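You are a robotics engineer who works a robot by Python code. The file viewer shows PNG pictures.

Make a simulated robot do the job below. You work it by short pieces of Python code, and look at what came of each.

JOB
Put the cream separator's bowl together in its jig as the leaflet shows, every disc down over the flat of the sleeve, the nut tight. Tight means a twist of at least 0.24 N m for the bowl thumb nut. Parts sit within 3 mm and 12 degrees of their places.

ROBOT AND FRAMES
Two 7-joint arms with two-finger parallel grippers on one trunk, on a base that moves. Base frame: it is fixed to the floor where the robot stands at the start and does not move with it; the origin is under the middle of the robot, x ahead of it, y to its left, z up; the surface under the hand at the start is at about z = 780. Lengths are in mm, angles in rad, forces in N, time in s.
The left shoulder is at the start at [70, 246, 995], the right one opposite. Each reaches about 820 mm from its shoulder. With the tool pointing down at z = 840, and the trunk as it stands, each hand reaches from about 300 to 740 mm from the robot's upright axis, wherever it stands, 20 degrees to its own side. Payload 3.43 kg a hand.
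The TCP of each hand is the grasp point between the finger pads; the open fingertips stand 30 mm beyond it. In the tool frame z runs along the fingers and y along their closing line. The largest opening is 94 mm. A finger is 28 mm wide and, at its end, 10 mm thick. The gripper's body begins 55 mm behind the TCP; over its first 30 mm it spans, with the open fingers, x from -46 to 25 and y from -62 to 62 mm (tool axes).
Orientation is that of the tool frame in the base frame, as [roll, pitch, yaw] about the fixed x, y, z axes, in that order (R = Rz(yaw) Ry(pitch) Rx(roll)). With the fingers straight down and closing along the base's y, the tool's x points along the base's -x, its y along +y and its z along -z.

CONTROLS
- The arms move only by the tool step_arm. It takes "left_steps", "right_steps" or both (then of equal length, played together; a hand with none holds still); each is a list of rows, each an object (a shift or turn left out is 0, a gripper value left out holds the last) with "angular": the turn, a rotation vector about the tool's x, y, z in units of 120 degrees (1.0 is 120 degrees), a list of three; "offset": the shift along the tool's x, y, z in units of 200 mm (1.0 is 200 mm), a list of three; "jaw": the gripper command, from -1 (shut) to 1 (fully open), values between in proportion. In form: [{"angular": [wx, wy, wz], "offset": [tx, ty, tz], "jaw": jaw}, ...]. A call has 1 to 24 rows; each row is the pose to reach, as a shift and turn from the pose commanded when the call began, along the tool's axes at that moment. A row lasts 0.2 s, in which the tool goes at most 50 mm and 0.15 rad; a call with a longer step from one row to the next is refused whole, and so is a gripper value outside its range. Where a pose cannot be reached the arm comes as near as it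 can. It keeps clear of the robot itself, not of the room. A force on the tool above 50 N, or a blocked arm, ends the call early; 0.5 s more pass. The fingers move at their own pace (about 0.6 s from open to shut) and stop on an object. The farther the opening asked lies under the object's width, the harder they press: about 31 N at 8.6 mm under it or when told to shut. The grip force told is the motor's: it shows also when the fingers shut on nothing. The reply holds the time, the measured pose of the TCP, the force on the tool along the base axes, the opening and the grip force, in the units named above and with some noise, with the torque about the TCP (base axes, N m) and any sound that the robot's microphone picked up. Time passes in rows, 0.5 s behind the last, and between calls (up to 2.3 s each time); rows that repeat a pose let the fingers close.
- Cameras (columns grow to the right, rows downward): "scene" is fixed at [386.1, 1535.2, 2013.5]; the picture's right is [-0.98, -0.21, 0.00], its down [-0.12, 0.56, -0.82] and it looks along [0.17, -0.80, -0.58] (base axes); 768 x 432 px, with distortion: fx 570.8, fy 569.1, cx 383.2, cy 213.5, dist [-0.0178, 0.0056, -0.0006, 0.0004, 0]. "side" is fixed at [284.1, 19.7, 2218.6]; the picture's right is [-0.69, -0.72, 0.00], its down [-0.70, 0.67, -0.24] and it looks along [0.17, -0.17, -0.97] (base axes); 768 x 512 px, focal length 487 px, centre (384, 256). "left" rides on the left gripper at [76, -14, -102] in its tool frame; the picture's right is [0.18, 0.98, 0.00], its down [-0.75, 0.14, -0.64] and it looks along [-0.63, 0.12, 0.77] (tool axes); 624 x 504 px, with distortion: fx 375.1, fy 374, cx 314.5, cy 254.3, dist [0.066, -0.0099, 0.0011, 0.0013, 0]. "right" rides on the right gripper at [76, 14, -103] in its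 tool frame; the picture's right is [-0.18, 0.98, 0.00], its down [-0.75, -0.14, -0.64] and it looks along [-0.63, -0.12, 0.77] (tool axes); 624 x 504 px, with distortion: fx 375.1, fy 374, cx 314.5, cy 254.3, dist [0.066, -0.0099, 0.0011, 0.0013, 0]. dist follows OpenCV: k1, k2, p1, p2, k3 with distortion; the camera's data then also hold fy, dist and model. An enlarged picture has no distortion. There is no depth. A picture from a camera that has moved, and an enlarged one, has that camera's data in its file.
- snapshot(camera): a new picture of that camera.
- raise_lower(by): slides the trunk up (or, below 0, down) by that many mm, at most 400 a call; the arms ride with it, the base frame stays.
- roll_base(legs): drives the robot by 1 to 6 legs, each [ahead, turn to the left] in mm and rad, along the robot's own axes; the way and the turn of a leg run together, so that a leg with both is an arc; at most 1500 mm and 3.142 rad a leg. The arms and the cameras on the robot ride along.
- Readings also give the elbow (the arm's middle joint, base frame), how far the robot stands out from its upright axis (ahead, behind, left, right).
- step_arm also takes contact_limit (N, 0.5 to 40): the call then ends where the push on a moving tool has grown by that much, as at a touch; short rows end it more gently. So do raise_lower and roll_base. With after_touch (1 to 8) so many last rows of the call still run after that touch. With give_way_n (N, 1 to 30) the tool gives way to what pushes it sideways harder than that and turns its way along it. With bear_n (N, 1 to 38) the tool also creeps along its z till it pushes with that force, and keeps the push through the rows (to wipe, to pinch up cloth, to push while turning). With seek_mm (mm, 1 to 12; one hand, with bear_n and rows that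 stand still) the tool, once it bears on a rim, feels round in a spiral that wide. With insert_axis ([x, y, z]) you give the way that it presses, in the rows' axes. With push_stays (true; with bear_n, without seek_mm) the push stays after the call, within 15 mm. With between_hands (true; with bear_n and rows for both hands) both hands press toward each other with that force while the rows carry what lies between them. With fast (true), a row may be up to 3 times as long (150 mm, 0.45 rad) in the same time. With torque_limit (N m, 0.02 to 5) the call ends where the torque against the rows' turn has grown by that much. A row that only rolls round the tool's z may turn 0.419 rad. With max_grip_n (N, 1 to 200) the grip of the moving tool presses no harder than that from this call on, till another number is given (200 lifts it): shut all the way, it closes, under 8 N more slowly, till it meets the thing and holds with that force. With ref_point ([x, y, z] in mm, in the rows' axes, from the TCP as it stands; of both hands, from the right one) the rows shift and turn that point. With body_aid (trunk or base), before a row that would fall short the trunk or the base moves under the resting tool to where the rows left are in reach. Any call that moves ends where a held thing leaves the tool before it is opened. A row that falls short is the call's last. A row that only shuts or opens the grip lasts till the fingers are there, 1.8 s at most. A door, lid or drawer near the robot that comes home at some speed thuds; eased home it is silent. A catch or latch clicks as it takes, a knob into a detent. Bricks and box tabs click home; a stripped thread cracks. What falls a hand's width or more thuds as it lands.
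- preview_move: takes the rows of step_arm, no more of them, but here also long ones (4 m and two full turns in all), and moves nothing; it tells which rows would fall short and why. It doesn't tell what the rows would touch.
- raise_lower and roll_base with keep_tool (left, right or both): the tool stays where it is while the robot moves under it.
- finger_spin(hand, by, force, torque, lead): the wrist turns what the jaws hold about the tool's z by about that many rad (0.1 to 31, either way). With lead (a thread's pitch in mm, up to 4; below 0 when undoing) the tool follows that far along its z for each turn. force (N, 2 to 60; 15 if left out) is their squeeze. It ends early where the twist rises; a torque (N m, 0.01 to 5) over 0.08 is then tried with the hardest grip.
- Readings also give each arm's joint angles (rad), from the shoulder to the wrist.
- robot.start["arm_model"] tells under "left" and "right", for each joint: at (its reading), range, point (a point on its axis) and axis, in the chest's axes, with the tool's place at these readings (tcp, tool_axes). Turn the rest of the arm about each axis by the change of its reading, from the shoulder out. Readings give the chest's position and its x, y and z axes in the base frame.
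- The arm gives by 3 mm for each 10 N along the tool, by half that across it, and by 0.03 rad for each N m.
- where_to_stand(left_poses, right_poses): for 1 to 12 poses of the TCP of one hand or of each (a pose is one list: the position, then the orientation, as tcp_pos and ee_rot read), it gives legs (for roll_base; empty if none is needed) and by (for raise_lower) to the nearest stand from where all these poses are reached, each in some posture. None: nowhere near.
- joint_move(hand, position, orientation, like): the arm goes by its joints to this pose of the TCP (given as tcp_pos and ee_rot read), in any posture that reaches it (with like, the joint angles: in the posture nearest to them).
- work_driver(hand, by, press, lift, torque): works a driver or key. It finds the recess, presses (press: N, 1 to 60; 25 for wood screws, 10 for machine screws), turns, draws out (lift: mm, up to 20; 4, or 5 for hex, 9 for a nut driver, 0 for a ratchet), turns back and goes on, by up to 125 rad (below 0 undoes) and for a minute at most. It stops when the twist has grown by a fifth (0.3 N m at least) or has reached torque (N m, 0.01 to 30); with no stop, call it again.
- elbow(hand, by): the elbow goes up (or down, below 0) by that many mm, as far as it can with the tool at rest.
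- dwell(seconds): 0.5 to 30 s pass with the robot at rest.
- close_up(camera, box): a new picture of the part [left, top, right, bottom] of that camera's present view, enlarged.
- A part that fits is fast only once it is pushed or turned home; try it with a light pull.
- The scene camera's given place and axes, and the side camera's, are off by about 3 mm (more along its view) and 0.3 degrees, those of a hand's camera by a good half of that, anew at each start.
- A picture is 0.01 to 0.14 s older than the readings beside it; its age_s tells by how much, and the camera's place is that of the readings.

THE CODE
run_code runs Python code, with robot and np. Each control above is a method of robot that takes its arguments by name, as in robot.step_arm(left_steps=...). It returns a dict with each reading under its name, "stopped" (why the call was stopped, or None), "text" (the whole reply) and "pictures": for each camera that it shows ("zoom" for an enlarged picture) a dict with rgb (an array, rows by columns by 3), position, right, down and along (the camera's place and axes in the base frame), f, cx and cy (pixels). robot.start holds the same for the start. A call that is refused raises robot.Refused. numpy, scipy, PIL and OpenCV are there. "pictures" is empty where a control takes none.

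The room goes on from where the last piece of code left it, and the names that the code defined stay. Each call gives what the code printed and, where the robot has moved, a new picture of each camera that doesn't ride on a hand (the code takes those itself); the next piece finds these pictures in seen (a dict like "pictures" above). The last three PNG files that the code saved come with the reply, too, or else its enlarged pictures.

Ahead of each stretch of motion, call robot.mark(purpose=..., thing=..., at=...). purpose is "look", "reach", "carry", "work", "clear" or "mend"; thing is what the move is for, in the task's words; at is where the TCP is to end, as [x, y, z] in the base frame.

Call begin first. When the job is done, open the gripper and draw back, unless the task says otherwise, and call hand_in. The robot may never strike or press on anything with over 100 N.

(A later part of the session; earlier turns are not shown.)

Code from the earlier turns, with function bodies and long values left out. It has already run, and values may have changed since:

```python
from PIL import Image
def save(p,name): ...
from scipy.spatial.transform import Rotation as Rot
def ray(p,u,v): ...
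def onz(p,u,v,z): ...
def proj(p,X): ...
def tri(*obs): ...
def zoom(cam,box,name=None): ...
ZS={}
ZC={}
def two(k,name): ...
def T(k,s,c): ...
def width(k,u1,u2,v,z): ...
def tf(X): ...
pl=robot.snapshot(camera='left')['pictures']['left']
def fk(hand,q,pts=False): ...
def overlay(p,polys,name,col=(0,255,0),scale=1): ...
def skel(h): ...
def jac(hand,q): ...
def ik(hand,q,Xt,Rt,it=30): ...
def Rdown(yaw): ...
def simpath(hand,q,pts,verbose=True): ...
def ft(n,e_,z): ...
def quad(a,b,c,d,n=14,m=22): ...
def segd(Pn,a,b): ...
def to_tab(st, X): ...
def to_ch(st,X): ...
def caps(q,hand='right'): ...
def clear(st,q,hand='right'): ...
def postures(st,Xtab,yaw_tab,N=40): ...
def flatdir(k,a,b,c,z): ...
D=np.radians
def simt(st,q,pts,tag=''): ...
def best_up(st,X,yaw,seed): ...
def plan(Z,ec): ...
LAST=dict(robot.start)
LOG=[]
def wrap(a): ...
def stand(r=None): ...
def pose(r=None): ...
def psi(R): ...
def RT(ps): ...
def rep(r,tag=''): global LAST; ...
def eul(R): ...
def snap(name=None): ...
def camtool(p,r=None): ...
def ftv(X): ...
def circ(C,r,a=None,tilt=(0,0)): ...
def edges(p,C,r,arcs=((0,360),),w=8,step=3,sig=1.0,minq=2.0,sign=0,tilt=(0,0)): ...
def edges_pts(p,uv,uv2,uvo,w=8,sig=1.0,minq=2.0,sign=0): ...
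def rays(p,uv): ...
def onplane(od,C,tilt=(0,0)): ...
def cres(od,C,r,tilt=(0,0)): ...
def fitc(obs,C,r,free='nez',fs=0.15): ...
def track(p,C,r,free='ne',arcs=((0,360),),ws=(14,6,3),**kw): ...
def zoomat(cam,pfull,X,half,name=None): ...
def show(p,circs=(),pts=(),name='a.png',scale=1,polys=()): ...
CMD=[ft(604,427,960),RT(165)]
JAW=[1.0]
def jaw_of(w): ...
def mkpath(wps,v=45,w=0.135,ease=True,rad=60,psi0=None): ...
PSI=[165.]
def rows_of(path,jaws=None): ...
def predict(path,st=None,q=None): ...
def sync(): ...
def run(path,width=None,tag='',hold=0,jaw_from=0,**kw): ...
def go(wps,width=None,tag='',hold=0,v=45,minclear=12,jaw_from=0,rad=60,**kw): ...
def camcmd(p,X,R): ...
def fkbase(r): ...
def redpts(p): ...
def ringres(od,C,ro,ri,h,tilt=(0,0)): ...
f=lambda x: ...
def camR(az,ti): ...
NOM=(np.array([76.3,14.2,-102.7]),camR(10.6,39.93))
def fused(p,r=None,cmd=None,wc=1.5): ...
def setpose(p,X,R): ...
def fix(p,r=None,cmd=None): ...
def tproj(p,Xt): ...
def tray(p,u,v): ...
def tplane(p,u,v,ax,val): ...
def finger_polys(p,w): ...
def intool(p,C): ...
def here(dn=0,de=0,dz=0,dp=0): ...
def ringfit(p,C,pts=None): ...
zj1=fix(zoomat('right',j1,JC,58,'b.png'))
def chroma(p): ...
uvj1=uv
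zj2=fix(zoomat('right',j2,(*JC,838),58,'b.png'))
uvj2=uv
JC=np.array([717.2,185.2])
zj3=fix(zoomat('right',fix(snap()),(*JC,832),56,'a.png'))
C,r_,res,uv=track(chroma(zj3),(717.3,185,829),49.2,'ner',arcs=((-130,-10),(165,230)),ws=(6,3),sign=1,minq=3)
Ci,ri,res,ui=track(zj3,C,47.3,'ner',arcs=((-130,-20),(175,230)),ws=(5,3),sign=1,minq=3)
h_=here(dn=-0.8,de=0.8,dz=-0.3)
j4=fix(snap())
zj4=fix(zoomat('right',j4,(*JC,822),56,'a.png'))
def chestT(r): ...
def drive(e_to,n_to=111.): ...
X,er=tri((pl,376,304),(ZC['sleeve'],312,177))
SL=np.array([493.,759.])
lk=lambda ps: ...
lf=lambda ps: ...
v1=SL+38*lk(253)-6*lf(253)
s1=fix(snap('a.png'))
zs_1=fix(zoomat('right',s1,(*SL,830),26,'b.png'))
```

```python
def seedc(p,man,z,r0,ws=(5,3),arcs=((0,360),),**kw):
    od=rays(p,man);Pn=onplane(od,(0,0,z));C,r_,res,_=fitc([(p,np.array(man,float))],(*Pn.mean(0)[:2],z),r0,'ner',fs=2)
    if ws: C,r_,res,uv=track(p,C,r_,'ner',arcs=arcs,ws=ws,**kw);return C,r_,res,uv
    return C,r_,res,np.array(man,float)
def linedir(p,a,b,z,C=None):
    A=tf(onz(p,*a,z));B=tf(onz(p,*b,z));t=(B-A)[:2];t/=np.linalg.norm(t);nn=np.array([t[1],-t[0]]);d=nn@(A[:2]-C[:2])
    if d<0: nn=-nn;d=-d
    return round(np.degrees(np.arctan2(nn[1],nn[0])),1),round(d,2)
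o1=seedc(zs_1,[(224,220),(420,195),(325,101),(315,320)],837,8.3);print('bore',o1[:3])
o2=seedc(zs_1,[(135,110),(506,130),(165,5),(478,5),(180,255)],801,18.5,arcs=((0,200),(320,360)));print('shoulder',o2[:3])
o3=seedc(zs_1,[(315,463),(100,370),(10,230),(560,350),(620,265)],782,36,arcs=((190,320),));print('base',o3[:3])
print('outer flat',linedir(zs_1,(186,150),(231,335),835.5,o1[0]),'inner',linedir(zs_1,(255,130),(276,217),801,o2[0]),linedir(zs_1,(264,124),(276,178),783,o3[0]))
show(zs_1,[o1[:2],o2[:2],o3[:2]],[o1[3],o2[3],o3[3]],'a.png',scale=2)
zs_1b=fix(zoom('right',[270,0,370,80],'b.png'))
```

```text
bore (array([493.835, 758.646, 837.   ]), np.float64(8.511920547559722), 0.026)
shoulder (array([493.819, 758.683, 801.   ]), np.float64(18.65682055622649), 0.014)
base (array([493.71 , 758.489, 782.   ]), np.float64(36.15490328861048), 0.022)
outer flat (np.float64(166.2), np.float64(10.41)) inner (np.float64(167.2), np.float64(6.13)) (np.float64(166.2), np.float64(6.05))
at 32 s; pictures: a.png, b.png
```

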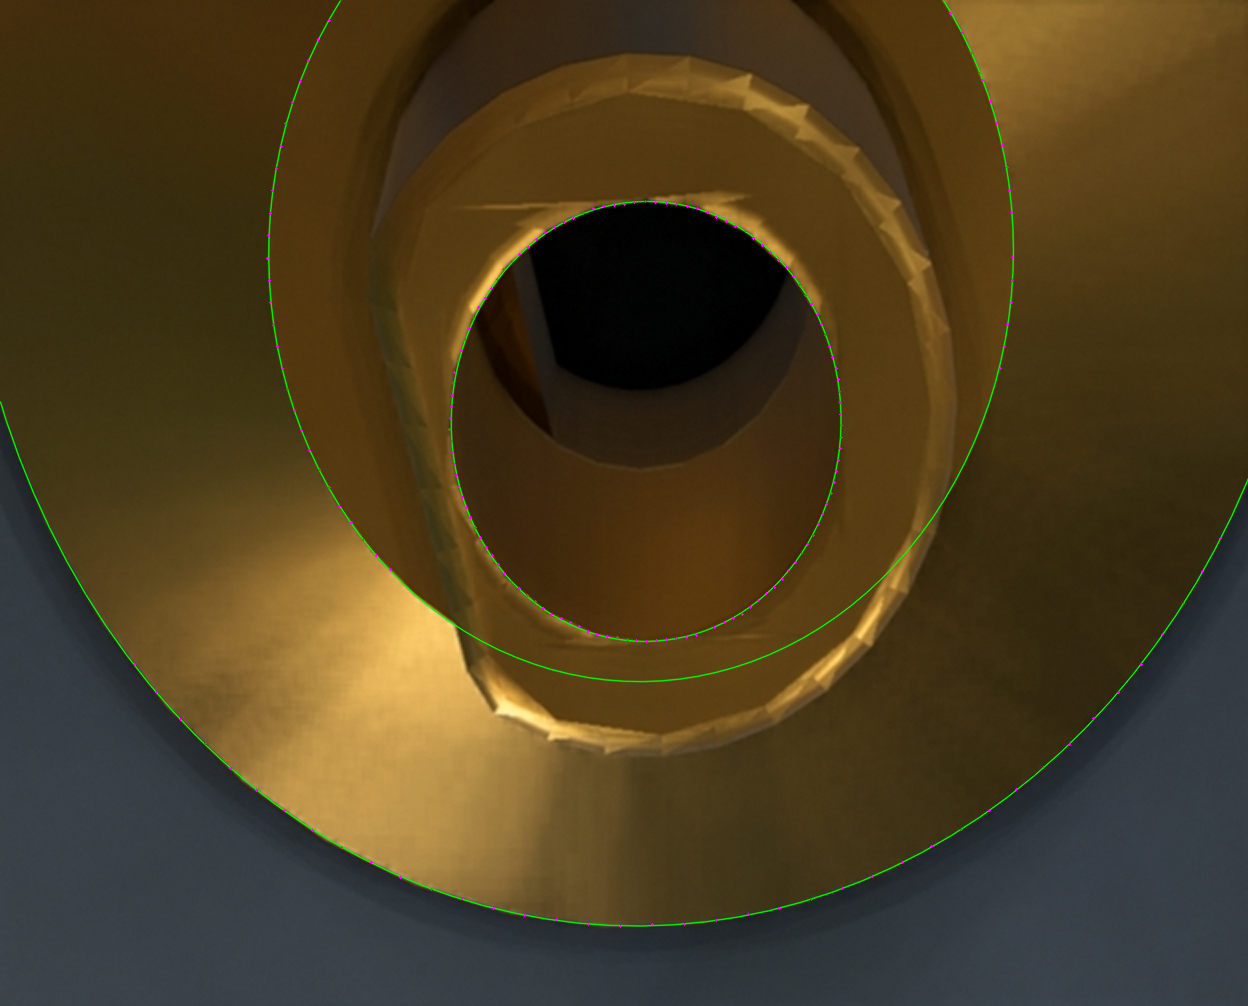

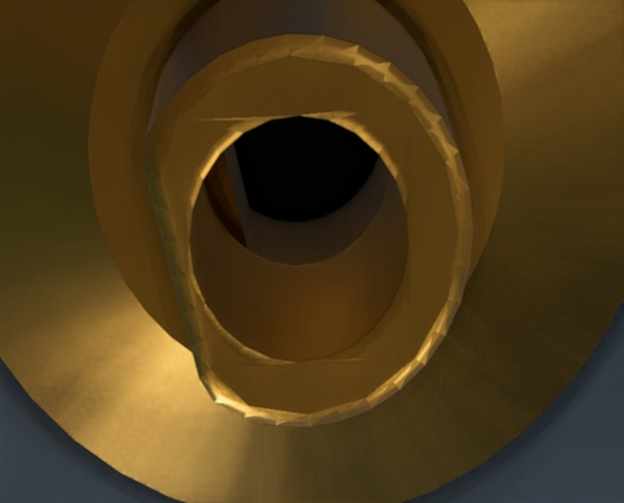

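```python
SL=np.array([493.8,758.6]);ps=256.4
g=SL+1.7*lf(ps)
go([(*g,880,ps),(*g,844,ps)],width=46,tag='down',v=35,rad=25)
s2=fix(snap());zs_2=fix(zoomat('right',s2,(*SL,820),30,'a.png'))
C,r_,res,u=track(zs_2,(*SL,837),8.5,'ner',ws=(20,8,4));print(C,r_,res,intool(zs_2,C))
print(fitc([(zs_1,o1[3]),(zs_2,u)],C,r_,'nezr'))
show(zs_2,[(C,r_)],[u],'a.png',scale=1.5)
```

```text
predict q [ 2.35  0.42 -0.18  1.91 -0.29 -0.47 -2.83] err 0.0 (110, 'body', 'rod') rows 5
down t 33.8 stop: None | tcp [493.4 758.6 844.2] psi -103.6 zaxis [-0.004 -0.002] | F [-0.4  0.3 -0.3] T [0.01 0.02 0.01] w 45.5 g 0.2
    q [ 2.37  0.51 -0.13  1.91 -0.49 -0.52 -2.65] elb [ 501.  589. 1325.] stand [ 109.9  323.7   90.3 1164. ] (111, 'body', 'rod')
     {"right joints allow a turn about the tool's z of": [6.283, -0.873]}
[493.354 758.421 837.   ] 8.784186144837784 0.091 [-0.367 -1.175  6.683]
(array([493.85 , 758.771, 837.654]), np.float64(8.518459907514332), 0.082, 224)
at 34 s; pictures: scene, side, a.png
```

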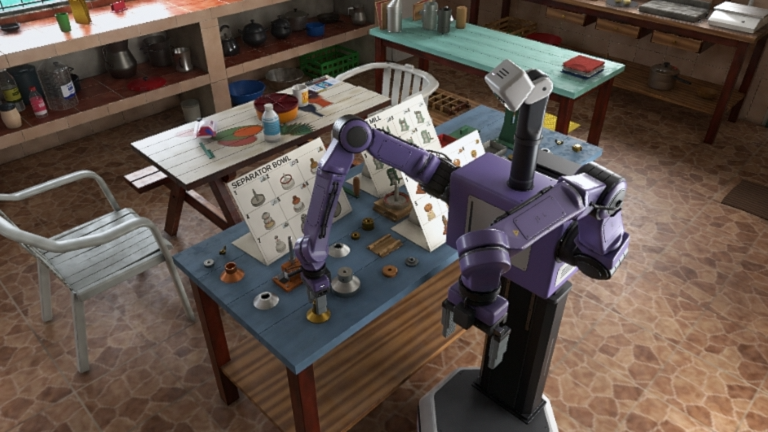

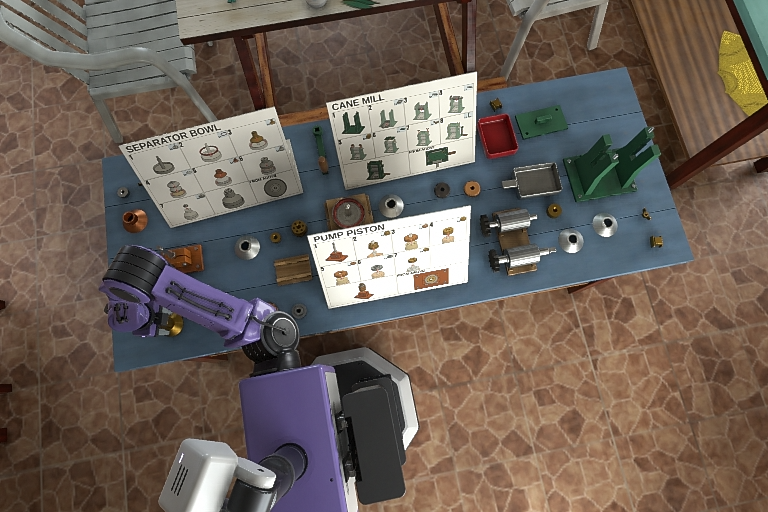

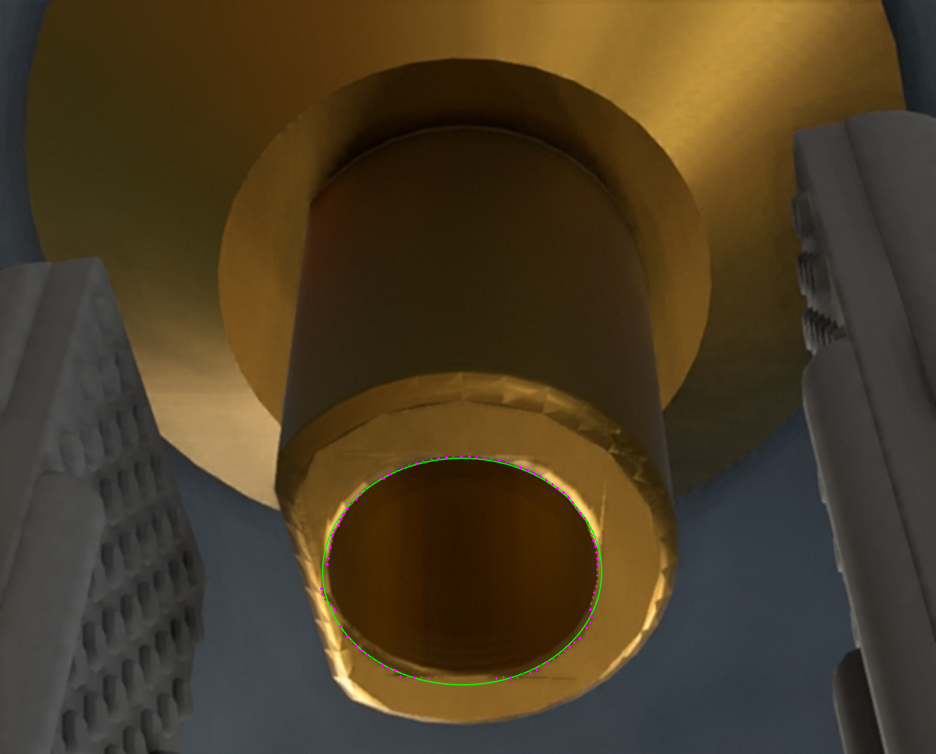

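```python
zs_2w=fix(zoomat('right',s2,(*SL,805),46))
C2,r2,res,u2=track(zs_2,(*SL,801),18.66,'ner',arcs=((-30,170),),ws=(12,5,3));print(C2,r2,res)
print('shoulder',fitc([(zs_1,o2[3]),(zs_2,u2)],C2,r2,'nezr'))
C3,r3,res,u3=track(zs_2w,(*SL,782),36.15,'ner',arcs=((0,160),(225,280)),ws=(8,4,2));print(C3,r3,res)
print('base',fitc([(zs_1,o3[3]),(zs_2w,u3)],C3,r3,'nezr'))
robot.mark(purpose='carry',thing='distributor sleeve',at=ft(*JC,886).round().tolist())
run(np.array([here()]*5),width=0,tag='grip',max_grip_n=28)
s3=fix(snap());zs_3=fix(zoomat('right',s3,(*SL,820),30));zs_3w=fix(zoomat('right',s3,(*SL,805),46))
Ca,ra,res,ua=track(zs_3,(*SL,837.6),8.5,'ner',ws=(20,8,4));print(Ca,ra,res,intool(zs_3,Ca))
Cb,rb,res,ub=track(zs_3,(*SL,801),18.66,'ner',arcs=((20,130),),ws=(12,5,3));print(Cb,rb,res,intool(zs_3,Cb))
show(zs_3,[(Ca,ra),(Cb,rb)],[ua,ub],'a.png',scale=1.5);show(zs_2w,[(C3,r3)],[u3],'b.png',scale=1.5)
```

```text
[493.478 758.496 801.   ] 18.685146357833606 0.019
shoulder (array([493.828, 759.039, 802.184]), np.float64(18.52893736307605), 0.081, 111)
[493.251 757.892 782.   ] 36.33293289125808 0.032
base (array([493.752, 758.853, 784.306]), np.float64(35.84857259246661), 0.045, 98)
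grip t 35.4 stop: None | tcp [493.2 758.4 844.2] psi -103.6 zaxis [-0.004 -0.002] | F [-0.5 -0.3  0.5] T [ 0.02 -0.03  0.03] w 23.7 g 30.8
    q [ 2.37  0.51 -0.13  1.91 -0.49 -0.52 -2.65] elb [ 501.  589. 1325.] stand [ 109.8  324.    90.3 1164. ] (111, 'body', 'rod')
     {'left_mean force': [0.03, 0.03, -0.2], 'right_mean force': [0.15, -0.11, -0.13], "right joints allow a turn about the tool's z of": [6.283, -0.873]}
[493.262 758.895 837.6  ] 8.448491321278828 0.028 [ 0.334 -1.382  5.977]
[492.966 758.221 801.   ] 18.694802452658607 0.018 [-0.298 -1.426 42.579]
at 35 s; pictures: scene, side, a.png, b.png
```

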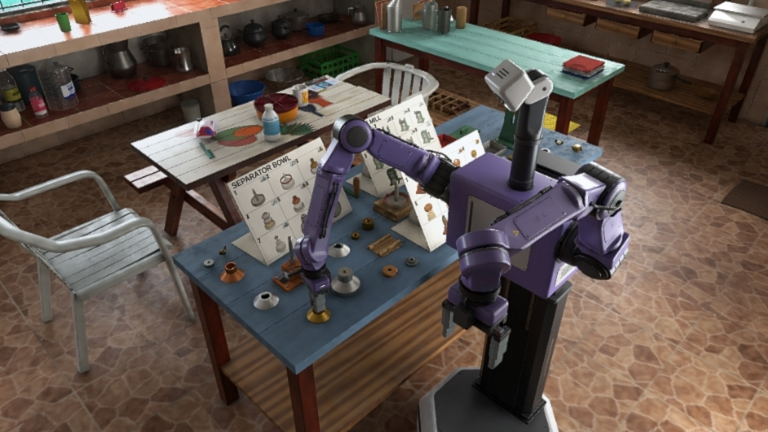

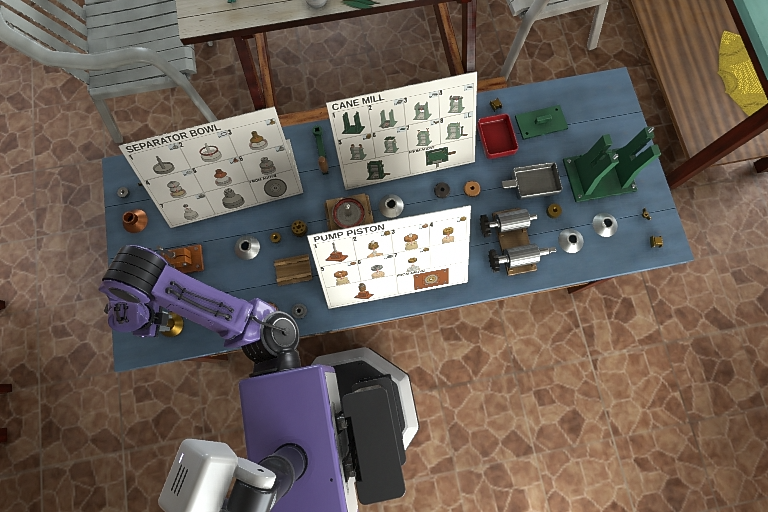

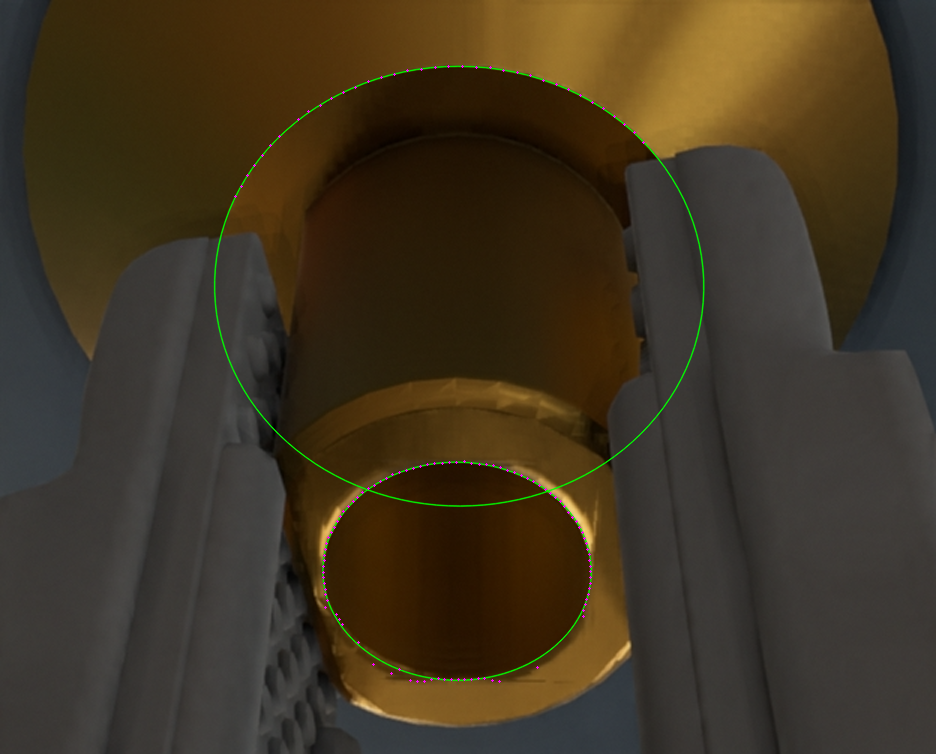

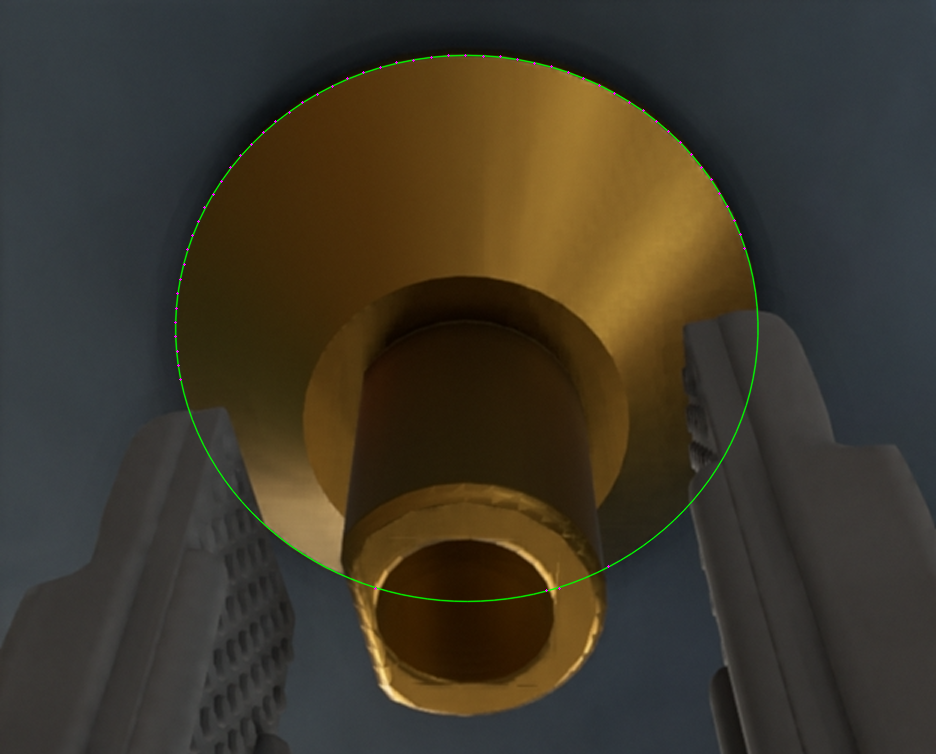

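```python
SLT=np.array([0.2,-1.4])
def tcp_for(C,xy,ps): return np.array(C[:2])+xy[0]*lk(ps)-xy[1]*lf(ps)
JC=np.array([716.9,185.4])
t_=tcp_for(JC,SLT,90);st=stand()
go([(*g,930,ps),(560,650,988,215),(t_[0],t_[1]+st[1]-80,988,90)],tag='carry')
drive(80)
k1=fix(snap('a.png'));print(t_,tf(k1['tool'][0]))
```

```text
predict q [ 2.83  0.34 -1.49  2.11  0.67 -0.83 -1.62] err 0.0 (90, 'cam', 'pump') rows 25
carry t 37.2 stop: stopped in row 7 (right hand): the held thing left the tool; the commanded pose is now the measured one | tcp [532.5 693.1 965.2] psi -128.9 zaxis [0.001 0.   ] | F [ 0.5  0.7 -0.3] T [-0.02 -0.05  0.03] w 0.0 g 23.7
    q [ 2.92  0.43 -0.45  2.17 -0.29 -0.73 -2.42] elb [ 488.  477. 1409.] stand [ 109.   324.9   90.3 1163.6] (104, 'fing2', 'rod')
     {"right joints allow a turn about the tool's z of": [4.887, -0.698], 'stopped in row 7 (right hand)': 'the held thing left the tool; the commanded pose is now the measured one'}
drive t 39.7 stop: None | tcp [534.5 449.1 964.5] psi -128.7 zaxis [0.001 0.003] | F [ 0.1  0.3 -0.3] T [-0.01 -0.02 -0.02] w 0.0 g 24.1
    q [ 2.92  0.43 -0.44  2.17 -0.3  -0.73 -2.42] elb [ 491.  232. 1412.] stand [ 109.8   81.    90.1 1162.8] (82, 'body', 'pump')
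[715.5 185.6] [534.446 448.773 964.091]
at 40 s; pictures: scene, side, a.png
```

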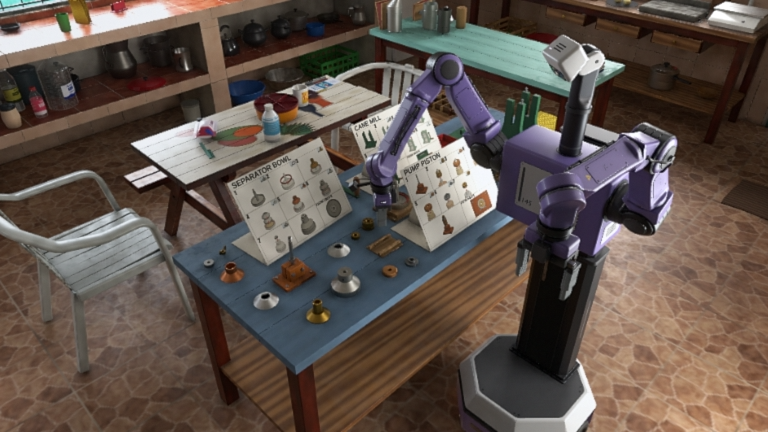

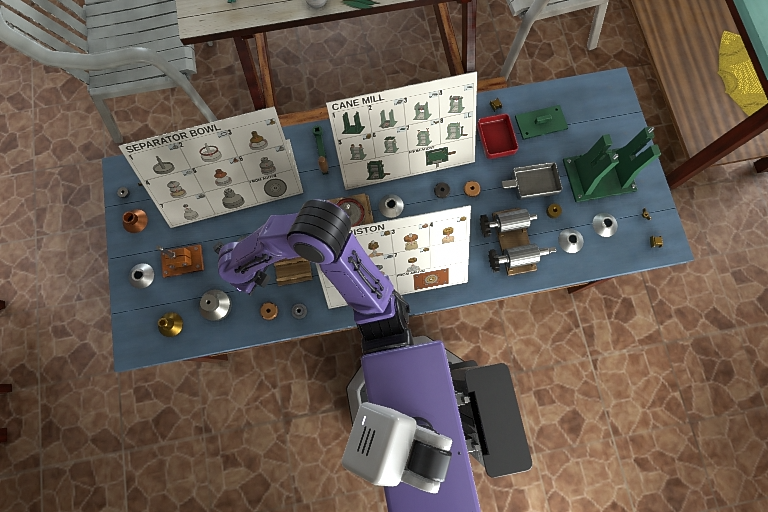

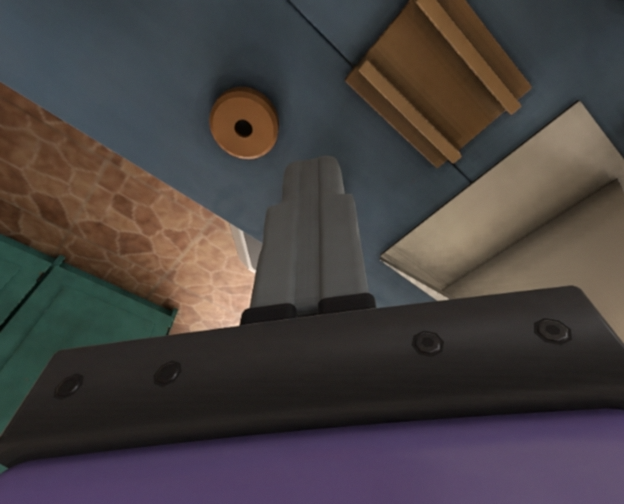

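```python
print(LOG[-2]['text'][:600])
a=zoom('side',[171-33,324-22,171+33,324+22]);b=zoom('scene',[284,283,364,328])
Image.fromarray(np.hstack([np.vstack([ZS['sleeve']['rgb'],ZC['sleeve']['rgb']]),np.vstack([a['rgb'],b['rgb']])])).save('a.png')
sl_new=(a,b)
```

```text
time_s: 37.2
left_tcp_pos: [374.7, 802.2, 1242.8]
left_ee_rot: [-3.141, 0.0, -2.143]
left_force: [1.0, 0.5, 0.1]
left_ft_torque: [0.01, 0.0, -0.02]
left_width: 93.9
left_grasp_force: 0.1
left_joint angles: [2.707, 0.044, 0.11, 1.173, 0.508, -1.868, 0.679]
left_elbow: [170.1, 538.0, 1412.7]
right_tcp_pos: [824.3, 290.7, 965.2]
right_ee_rot: [3.141, -0.001, 0.315]
right_force: [0.8, 0.3, -0.3]
right_ft_torque: [-0.04, -0.03, 0.03]
right_width: 0.0
right_grasp_force: 23.7
right_joint angles: [2.92, 0.428, -0.447, 2.171, -0.293, -0.728, -2.423]
right_elbow: [668.8, 133.9, 1409.1]
right joints allo
at 40 s; pictures: a.png
```

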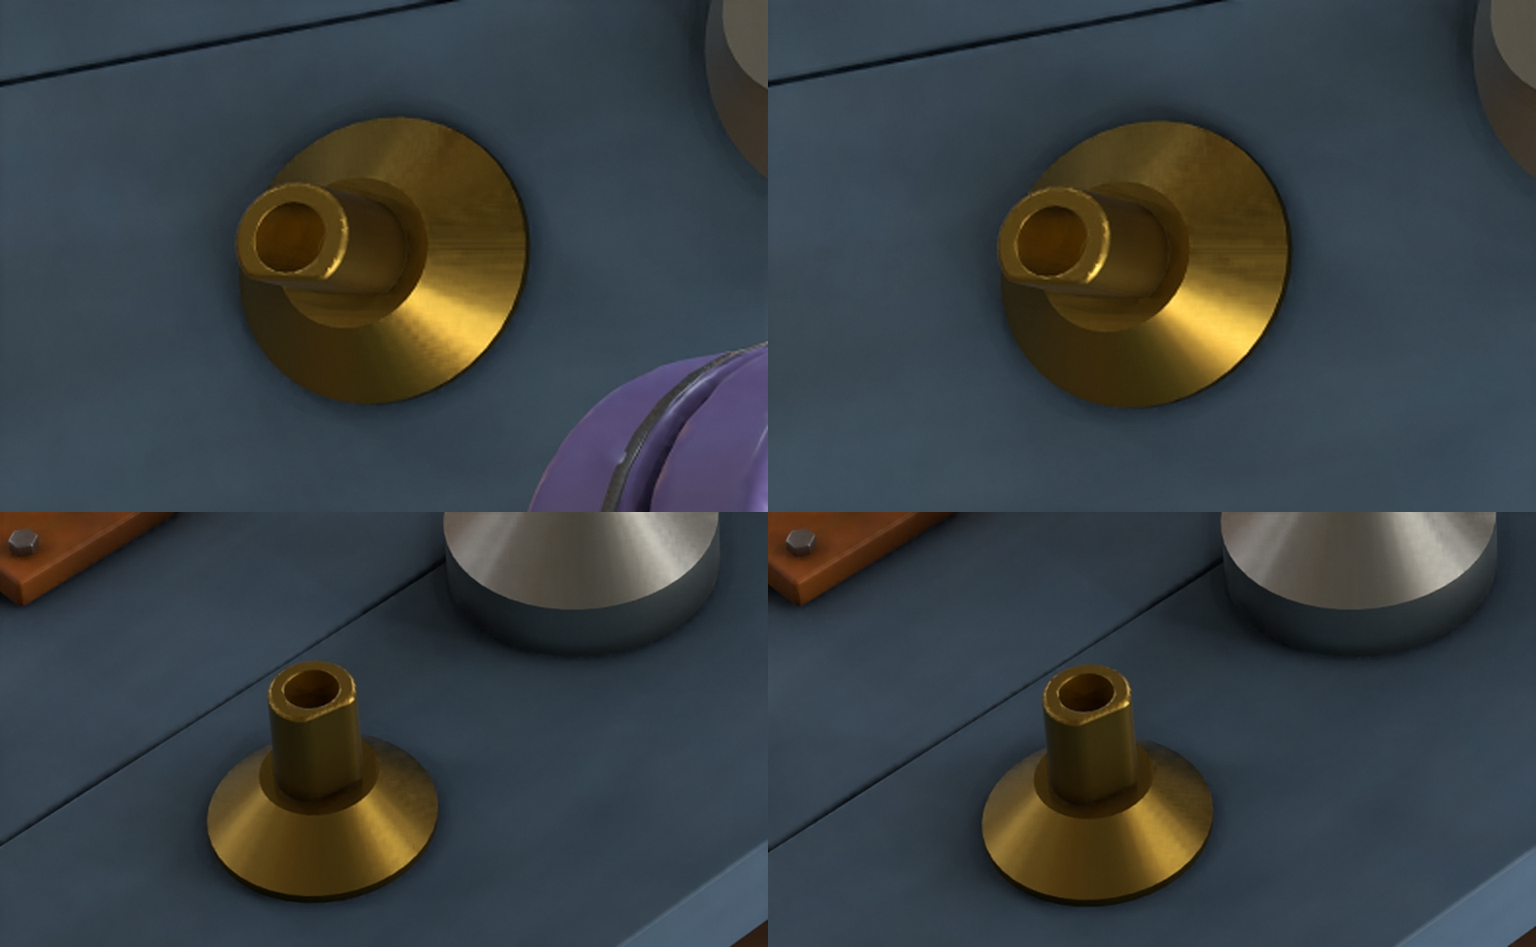

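```python
class Halt(Exception): pass
_run=run
def run(path,width=None,tag='',hold=0,jaw_from=0,ok=False,**kw):
    r=_run(path,width,tag,hold,jaw_from,**kw)
    if r['stopped'] and not ok and 'contact_limit' not in kw and 'torque_limit' not in kw: raise Halt(r['stopped'])
    return r
JAW[0]=-1
robot.mark(purpose='mend',thing='distributor sleeve',at=ft(493,760,836).round().tolist())
drive(325)
SL=np.array([493.0,760.3]);ps=256.4;g=SL+1.7*lf(ps)
go([(*g,915,ps),(*g,885,ps)],width=46,tag='down',v=40,rad=25,max_grip_n=200)
s4=fix(snap());zs_4=fix(zoomat('right',s4,(*SL,820),26))
Ca,ra,res,ua=track(zs_4,(*SL,837.6),8.5,'ner',ws=(20,8,4));print(Ca,ra,res)
Cb,rb,res,ub=track(zs_4,(*Ca[:2],801.8),18.55,'ner',arcs=((-30,170),),ws=(12,5,3));print(Cb,rb,res)
show(zs_4,[(Ca,ra),(Cb,rb)],[ua,ub],'a.png',scale=1.5)
```

```text
drive t 41.9 stop: None | tcp [535.5 692.  964.9] psi -128.7 zaxis [0.003 0.003] | F [-0.4  0.2  0. ] T [-0.03  0.01  0.01] w 0.0 g 24.4
    q [ 2.92  0.43 -0.44  2.17 -0.3  -0.73 -2.42] elb [ 488.  478. 1408.] stand [ 109.8  324.9   90.  1163.8] (102, 'fing2', 'rod')
   predict q [ 2.51  0.52 -0.14  1.95 -0.48 -0.63 -2.61] err 0.0 (102, 'fing2', 'rod') rows 6
down t 43.7 stop: None | tcp [494.4 759.2 885.6] psi -103.2 zaxis [0.002 0.004] | F [-0.3 -0.9  0.6] T [0.01 0.01 0.  ] w 45.9 g 0.0
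    q [ 2.52  0.52 -0.14  1.96 -0.5  -0.63 -2.6 ] elb [ 504.  564. 1350.] stand [ 110.5  323.5   90.  1163.7] (112, 'body', 'rod')
     {"right joints allow a turn about the tool's z of": [6.283, -0.873]}
[493.292 761.879 837.6  ] 8.432860396323097 0.039
[493.109 761.558 801.8  ] 18.564418400130545 0.011
at 44 s; pictures: scene, side, a.png
```

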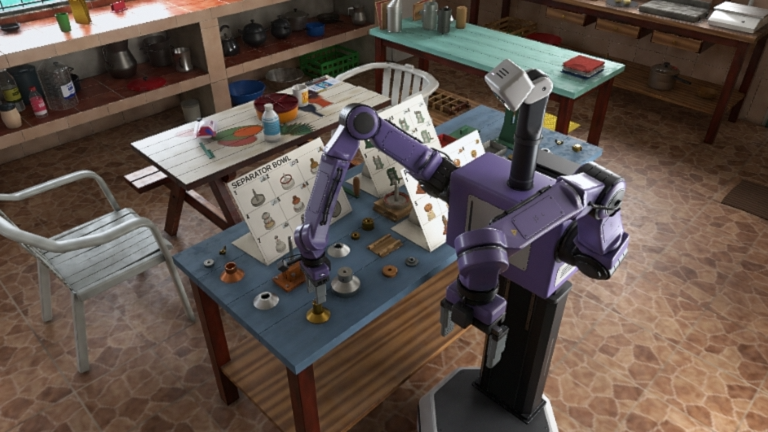

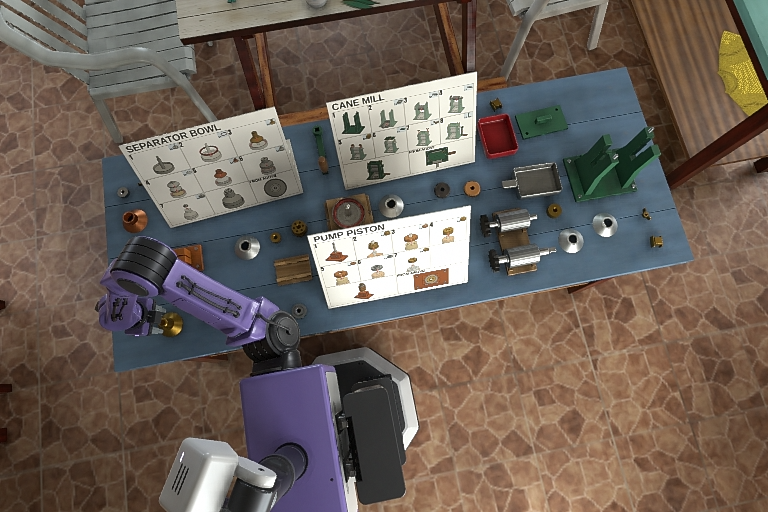

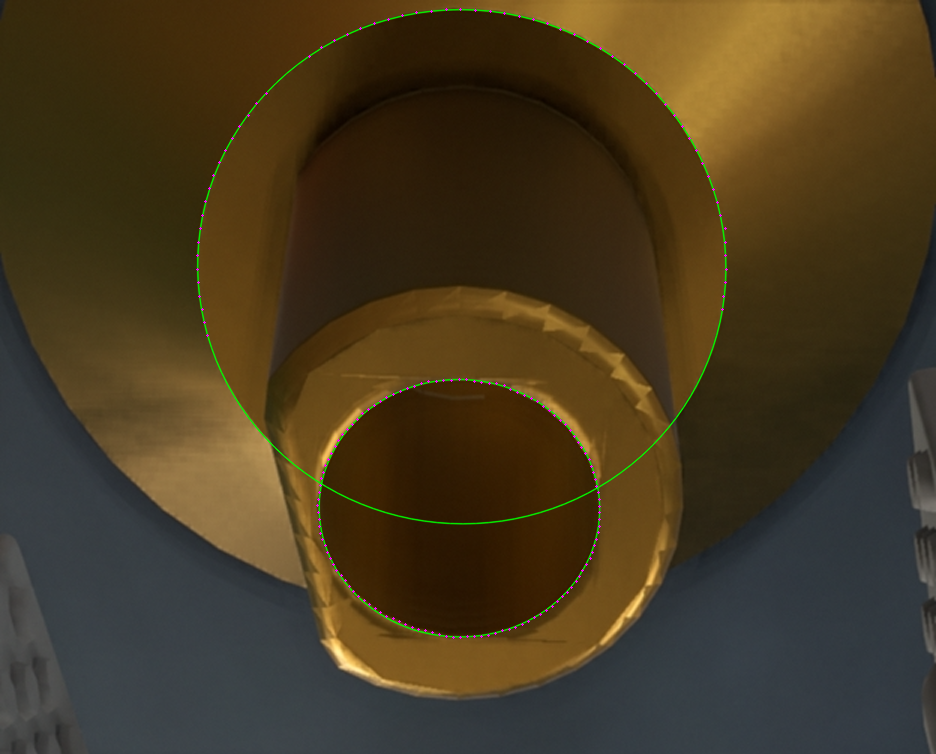

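```python
print(linedir(zs_4,(177,275),(213,420),835.7,Ca))
SL=np.array([493.2,761.7]);g=SL+1.6*lf(ps)
go([(*g,835,ps)],tag='down',v=30)
run(np.array([here()]*4),width=0,tag='grip')
s5=fix(zoom('right',[230,110,410,255]));
run(np.array([here(dz=2),here(dz=4),here(dz=6)]),hold=3,tag='test lift')
s6=fix(zoom('right',[230,110,410,255]))
Image.fromarray(np.hstack([s5['rgb'],s6['rgb']])).save('a.png')
```

```text
(np.float64(166.4), np.float64(10.29))
   predict q [ 2.34  0.52 -0.1   1.88 -0.54 -0.52 -2.61] err 0.1 (111, 'body', 'rod') rows 4
down t 45.1 stop: None | tcp [493.9 760.  833.6] psi -103.2 zaxis [0.002 0.004] | F [ 0.4  0.6 -0.4] T [ 0.03 -0.01  0.01] w 45.9 g 0.1
    q [ 2.34  0.52 -0.1   1.89 -0.56 -0.52 -2.6 ] elb [ 502.  592. 1314.] stand [ 110.6  323.7   90.  1163.7] (111, 'body', 'rod')
     {"right joints allow a turn about the tool's z of": [6.283, -0.873]}
grip t 46.2 stop: None | tcp [494.  760.1 833.6] psi -103.2 zaxis [0.003 0.003] | F [ 0.4 -1.2 -0.1] T [ 0.01 -0.08  0.  ] w 24.9 g 30.8
    q [ 2.34  0.52 -0.1   1.89 -0.56 -0.52 -2.6 ] elb [ 502.  592. 1314.] stand [ 110.5  323.5   90.  1163.7] (111, 'body', 'rod')
     {'left_mean force': [0.02, -0.01, -0.08], 'right_mean force': [-0.52, -0.4, 0.07], "right joints allow a turn about the tool's z of": [6.283, -0.873]}
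test lift t 47.5 stop: None | tcp [494.7 759.6 840.6] psi -103.2 zaxis [0.002 0.004] | F [-1.   0.4 -2.1] T [-0.02  0.01 -0.01] w 24.9 g 31.2
    q [ 2.36  0.52 -0.11  1.9  -0.55 -0.53 -2.6 ] elb [ 502.  589. 1321.] stand [ 110.8  323.8   90.  1163.7] (111, 'body', 'rod')
     {'left_mean force': [-0.19, 0.43, 0.07], 'right_mean force': [0.3, 0.04, -1.37], "right joints allow a turn about the tool's z of": [6.283, -0.873]}
at 48 s; pictures: scene, side, a.png
```

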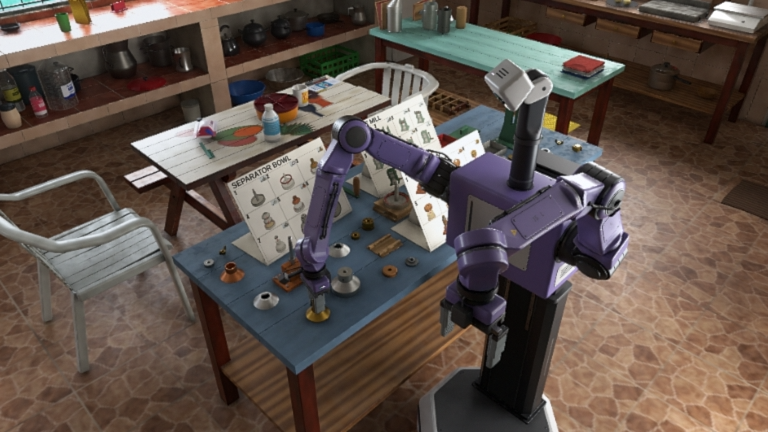

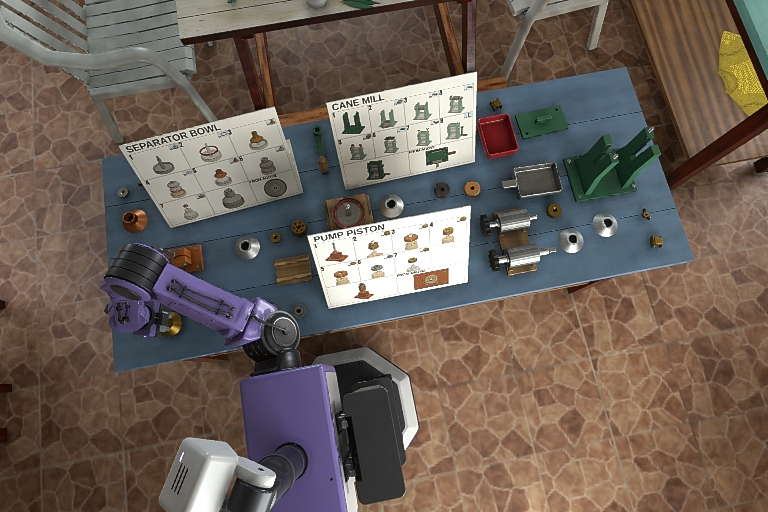

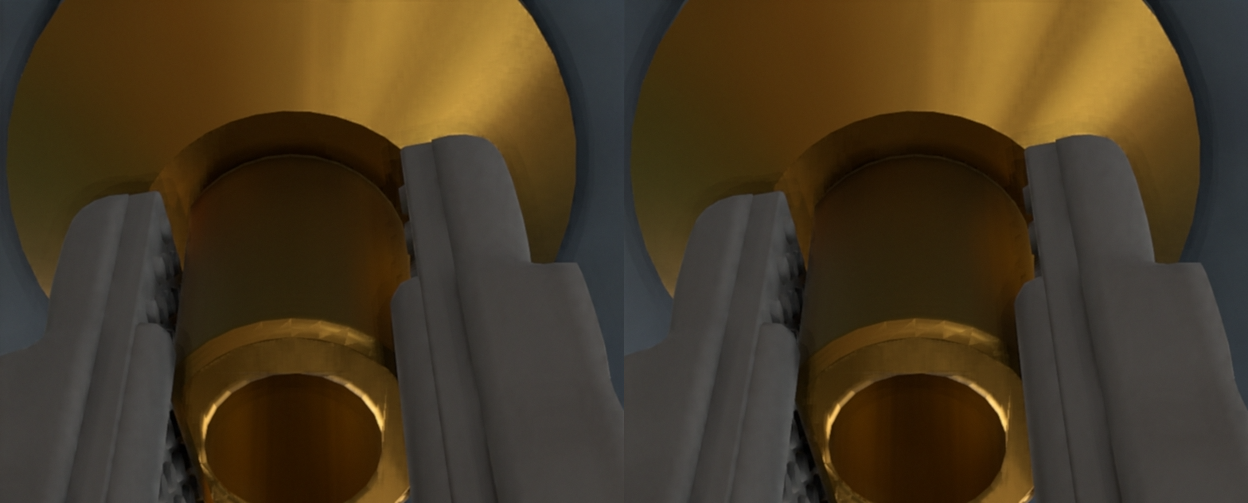

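```python
s7=fix(snap());zs_7=fix(zoomat('right',s7,(*SL,826),32))
Ca,ra,res,ua=track(zs_7,(*SL,843.6),8.45,'nez',ws=(20,8,4));print(Ca,ra,res,intool(zs_7,Ca))
Cb,rb,res,ub=track(zs_7,(*SL,807.8),18.55,'nez',arcs=((25,125),),ws=(12,5,3));print(Cb,rb,res,intool(zs_7,Cb))
Cb,rb,res,ub=track(zs_7,(*SL,807.8),18.55,'ne',arcs=((25,125),),ws=(12,5,3));print(Cb,rb,res,intool(zs_7,Cb))
SLT=np.array([intool(zs_7,Cb)[0],intool(zs_7,Cb)[1]])
robot.mark(purpose='carry',thing='distributor sleeve',at=ft(*JC,876).round().tolist())
t_=tcp_for(JC,SLT,90);st=stand()
go([(*g,920,ps),(560,650,982,215),(t_[0],t_[1]+st[1]-80,982,90)],tag='carry',v=40)
drive(80)
k1=fix(snap('a.png'));print(t_,tf(k1['tool'][0]))
```

```text
[494.544 761.762 842.96 ] 8.45 0.032 [ 1.196 -0.799 -2.266]
[494.276 761.571 807.57 ] 18.55 0.011 [ 0.883 -1.059 33.124]
[494.32  761.656 807.8  ] 18.55 0.01 [ 0.977 -1.035 32.894]
   predict q [ 2.84  0.36 -1.47  2.11  0.64 -0.81 -1.6 ] err 0.0 (89, 'cam', 'pump') rows 25
carry t 53.5 stop: None | tcp [718.1 430.3 981.3] psi 90.7 zaxis [-0.002  0.001] | F [-0.4  0.3 -0.9] T [ 0.01 -0.01 -0.03] w 24.9 g 31.4
    q [ 2.66  0.35 -1.48  2.1   0.92 -0.9  -1.78] elb [ 483.  519. 1394.] stand [ 111.1  323.5   90.  1163.5] (92, 'cam', 'pump')
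     {"right joints allow a turn about the tool's z of": [4.887, -1.396]}
drive t 55.4 stop: None | tcp [719.4 190.4 981.7] psi 90.6 zaxis [ 0.001 -0.003] | F [-0.9  0.3 -2.3] T [-0.03  0.03  0.02] w 24.9 g 31.2
    q [ 2.66  0.35 -1.48  2.1   0.92 -0.9  -1.78] elb [ 481.  275. 1395.] stand [ 109.9   82.5   90.  1164.8] (27, 'body', 'pump')
[715.865 186.377] [718.322 189.427 981.729]
at 55 s; pictures: scene, side, a.png
```

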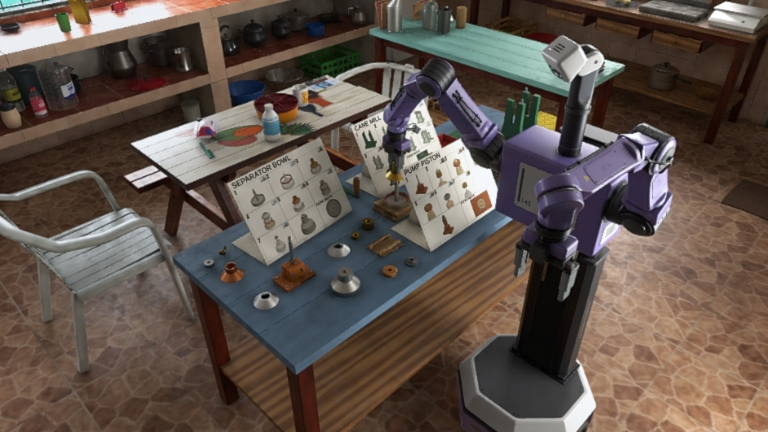

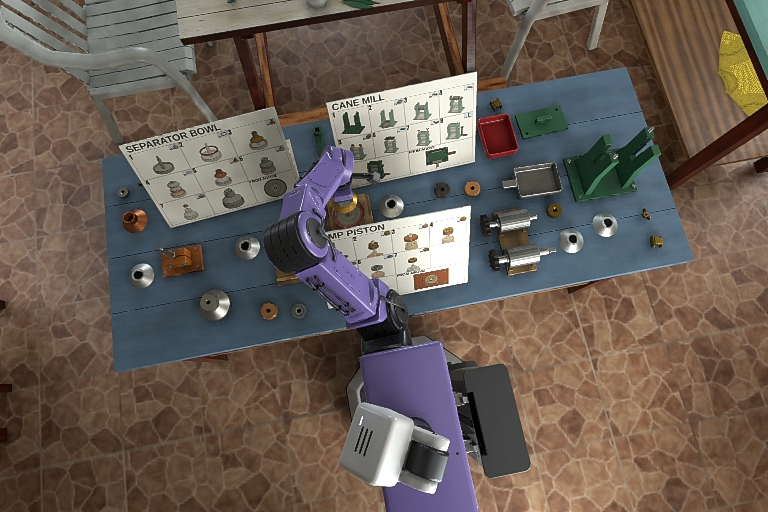

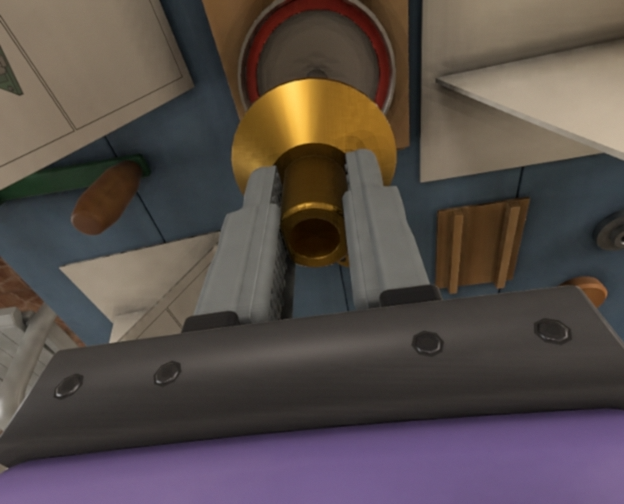

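```python
def measured(p=None,r=None):
    r=r or LAST;L=[(*pose(r),1),(*fkbase(r),0.7)]
    if p is not None:
        p=p.get('raw',p);Rc=Rot.from_matrix(np.array([p['right'],p['down'],p['along']]).T@NOM[1].T).as_matrix();L.append((p['position']-Rc@NOM[0],Rc,1))
    w=np.array([l[2] for l in L]);return sum(l[0]*l[2] for l in L)/w.sum(),Rot.from_matrix([l[1] for l in L]).mean(w).as_matrix()
UPD=[None]
def look(k=0.4,name=None):
    """snapshot; blends the readings into the pose estimate CMD once per move"""
    p=snap(name)
    if UPD[0]!=LAST['time_s']:
        X,R=measured(p);print('   meas-est',tf(X-CMD[0]).round(2),Rot.from_matrix(R@CMD[1].T).as_rotvec().round(4))
        CMD[0]=CMD[0]+k*(X-CMD[0]);CMD[1]=Rot.from_rotvec(max(k,0.5)*Rot.from_matrix(R@CMD[1].T).as_rotvec()).as_matrix()@CMD[1]
        PSI[0]=psi(CMD[1])+360*round((PSI[0]-psi(CMD[1]))/360);UPD[0]=LAST['time_s']
    p['raw']={k_:p[k_] for k_ in ('position','right','down','along')};return setpose(p,CMD[0].copy(),CMD[1].copy())
def zat(pf,C,half,name=None):
    p=zoomat('right',pf,C,half,name);p['raw']=pf['raw'];return setpose(p,*pf['tool'])
def zbox(pf,box,name=None):
    p=zoom('right',box,name);p['raw']=pf['raw'];return setpose(p,*pf['tool'])
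def fromtool(p,Xt): X,R=p['tool'];return tf(X+R@np.array(Xt,float))
k1=look(0.7)
zk=zat(k1,(*JC,828),54)
RIMZ=828.7
def rimfit(p,arcs,free='ner'):
    Ci,ri,res,ui=track(chroma(p),(*JC,RIMZ),49.4,'ne',arcs=arcs,ws=(10,5),sign=1,minq=3)
    Ci,ri,res,ui=track(chroma(p),Ci,49.4,free,arcs=arcs,ws=(3,),sign=1,minq=3);return Ci,ri,res,ui
Cr,rr,res,ur=rimfit(zk,((-180,15),));print('rim',Cr,rr,res,len(ur))
zs_8=zat(k1,fromtool(k1,(1,-1,40)),42)
Cb,rb,res,ub=track(zs_8,fromtool(k1,(1,-1,32.9)),18.55,'ner',arcs=((-140,-45),),ws=(8,4,3));print('shoulder',Cb,rb,res,intool(k1,Cb))
Cc,rc,res,uc=track(zs_8,fromtool(k1,(1,-1,52.5)),36.1,'ner',arcs=((-185,5),),ws=(8,4,3));print('foot',Cc,rc,res,intool(k1,Cc))
show(zk,[(Cr,rr)],[ur],'a.png',scale=1.5);show(zs_8,[(Cb,rb),(Cc,rc)],[ub,uc],'b.png',scale=1.5)
zoom('scene',[362,155,432,215],'c.png')
```

```text
meas-est [ 1.47  0.04 -0.88] [-0.002  0.001  0.011]
rim [717.604 185.034 828.7  ] 49.71748985012848 0.045 42
shoulder [719.442 188.328 948.784] 18.440798114783043 0.014 [ 1.047 -1.021 32.9  ]
foot [719.832 189.647 929.184] 36.25637310307167 0.032 [-0.293 -1.414 52.499]
at 55 s; pictures: a.png, b.png, c.png
```

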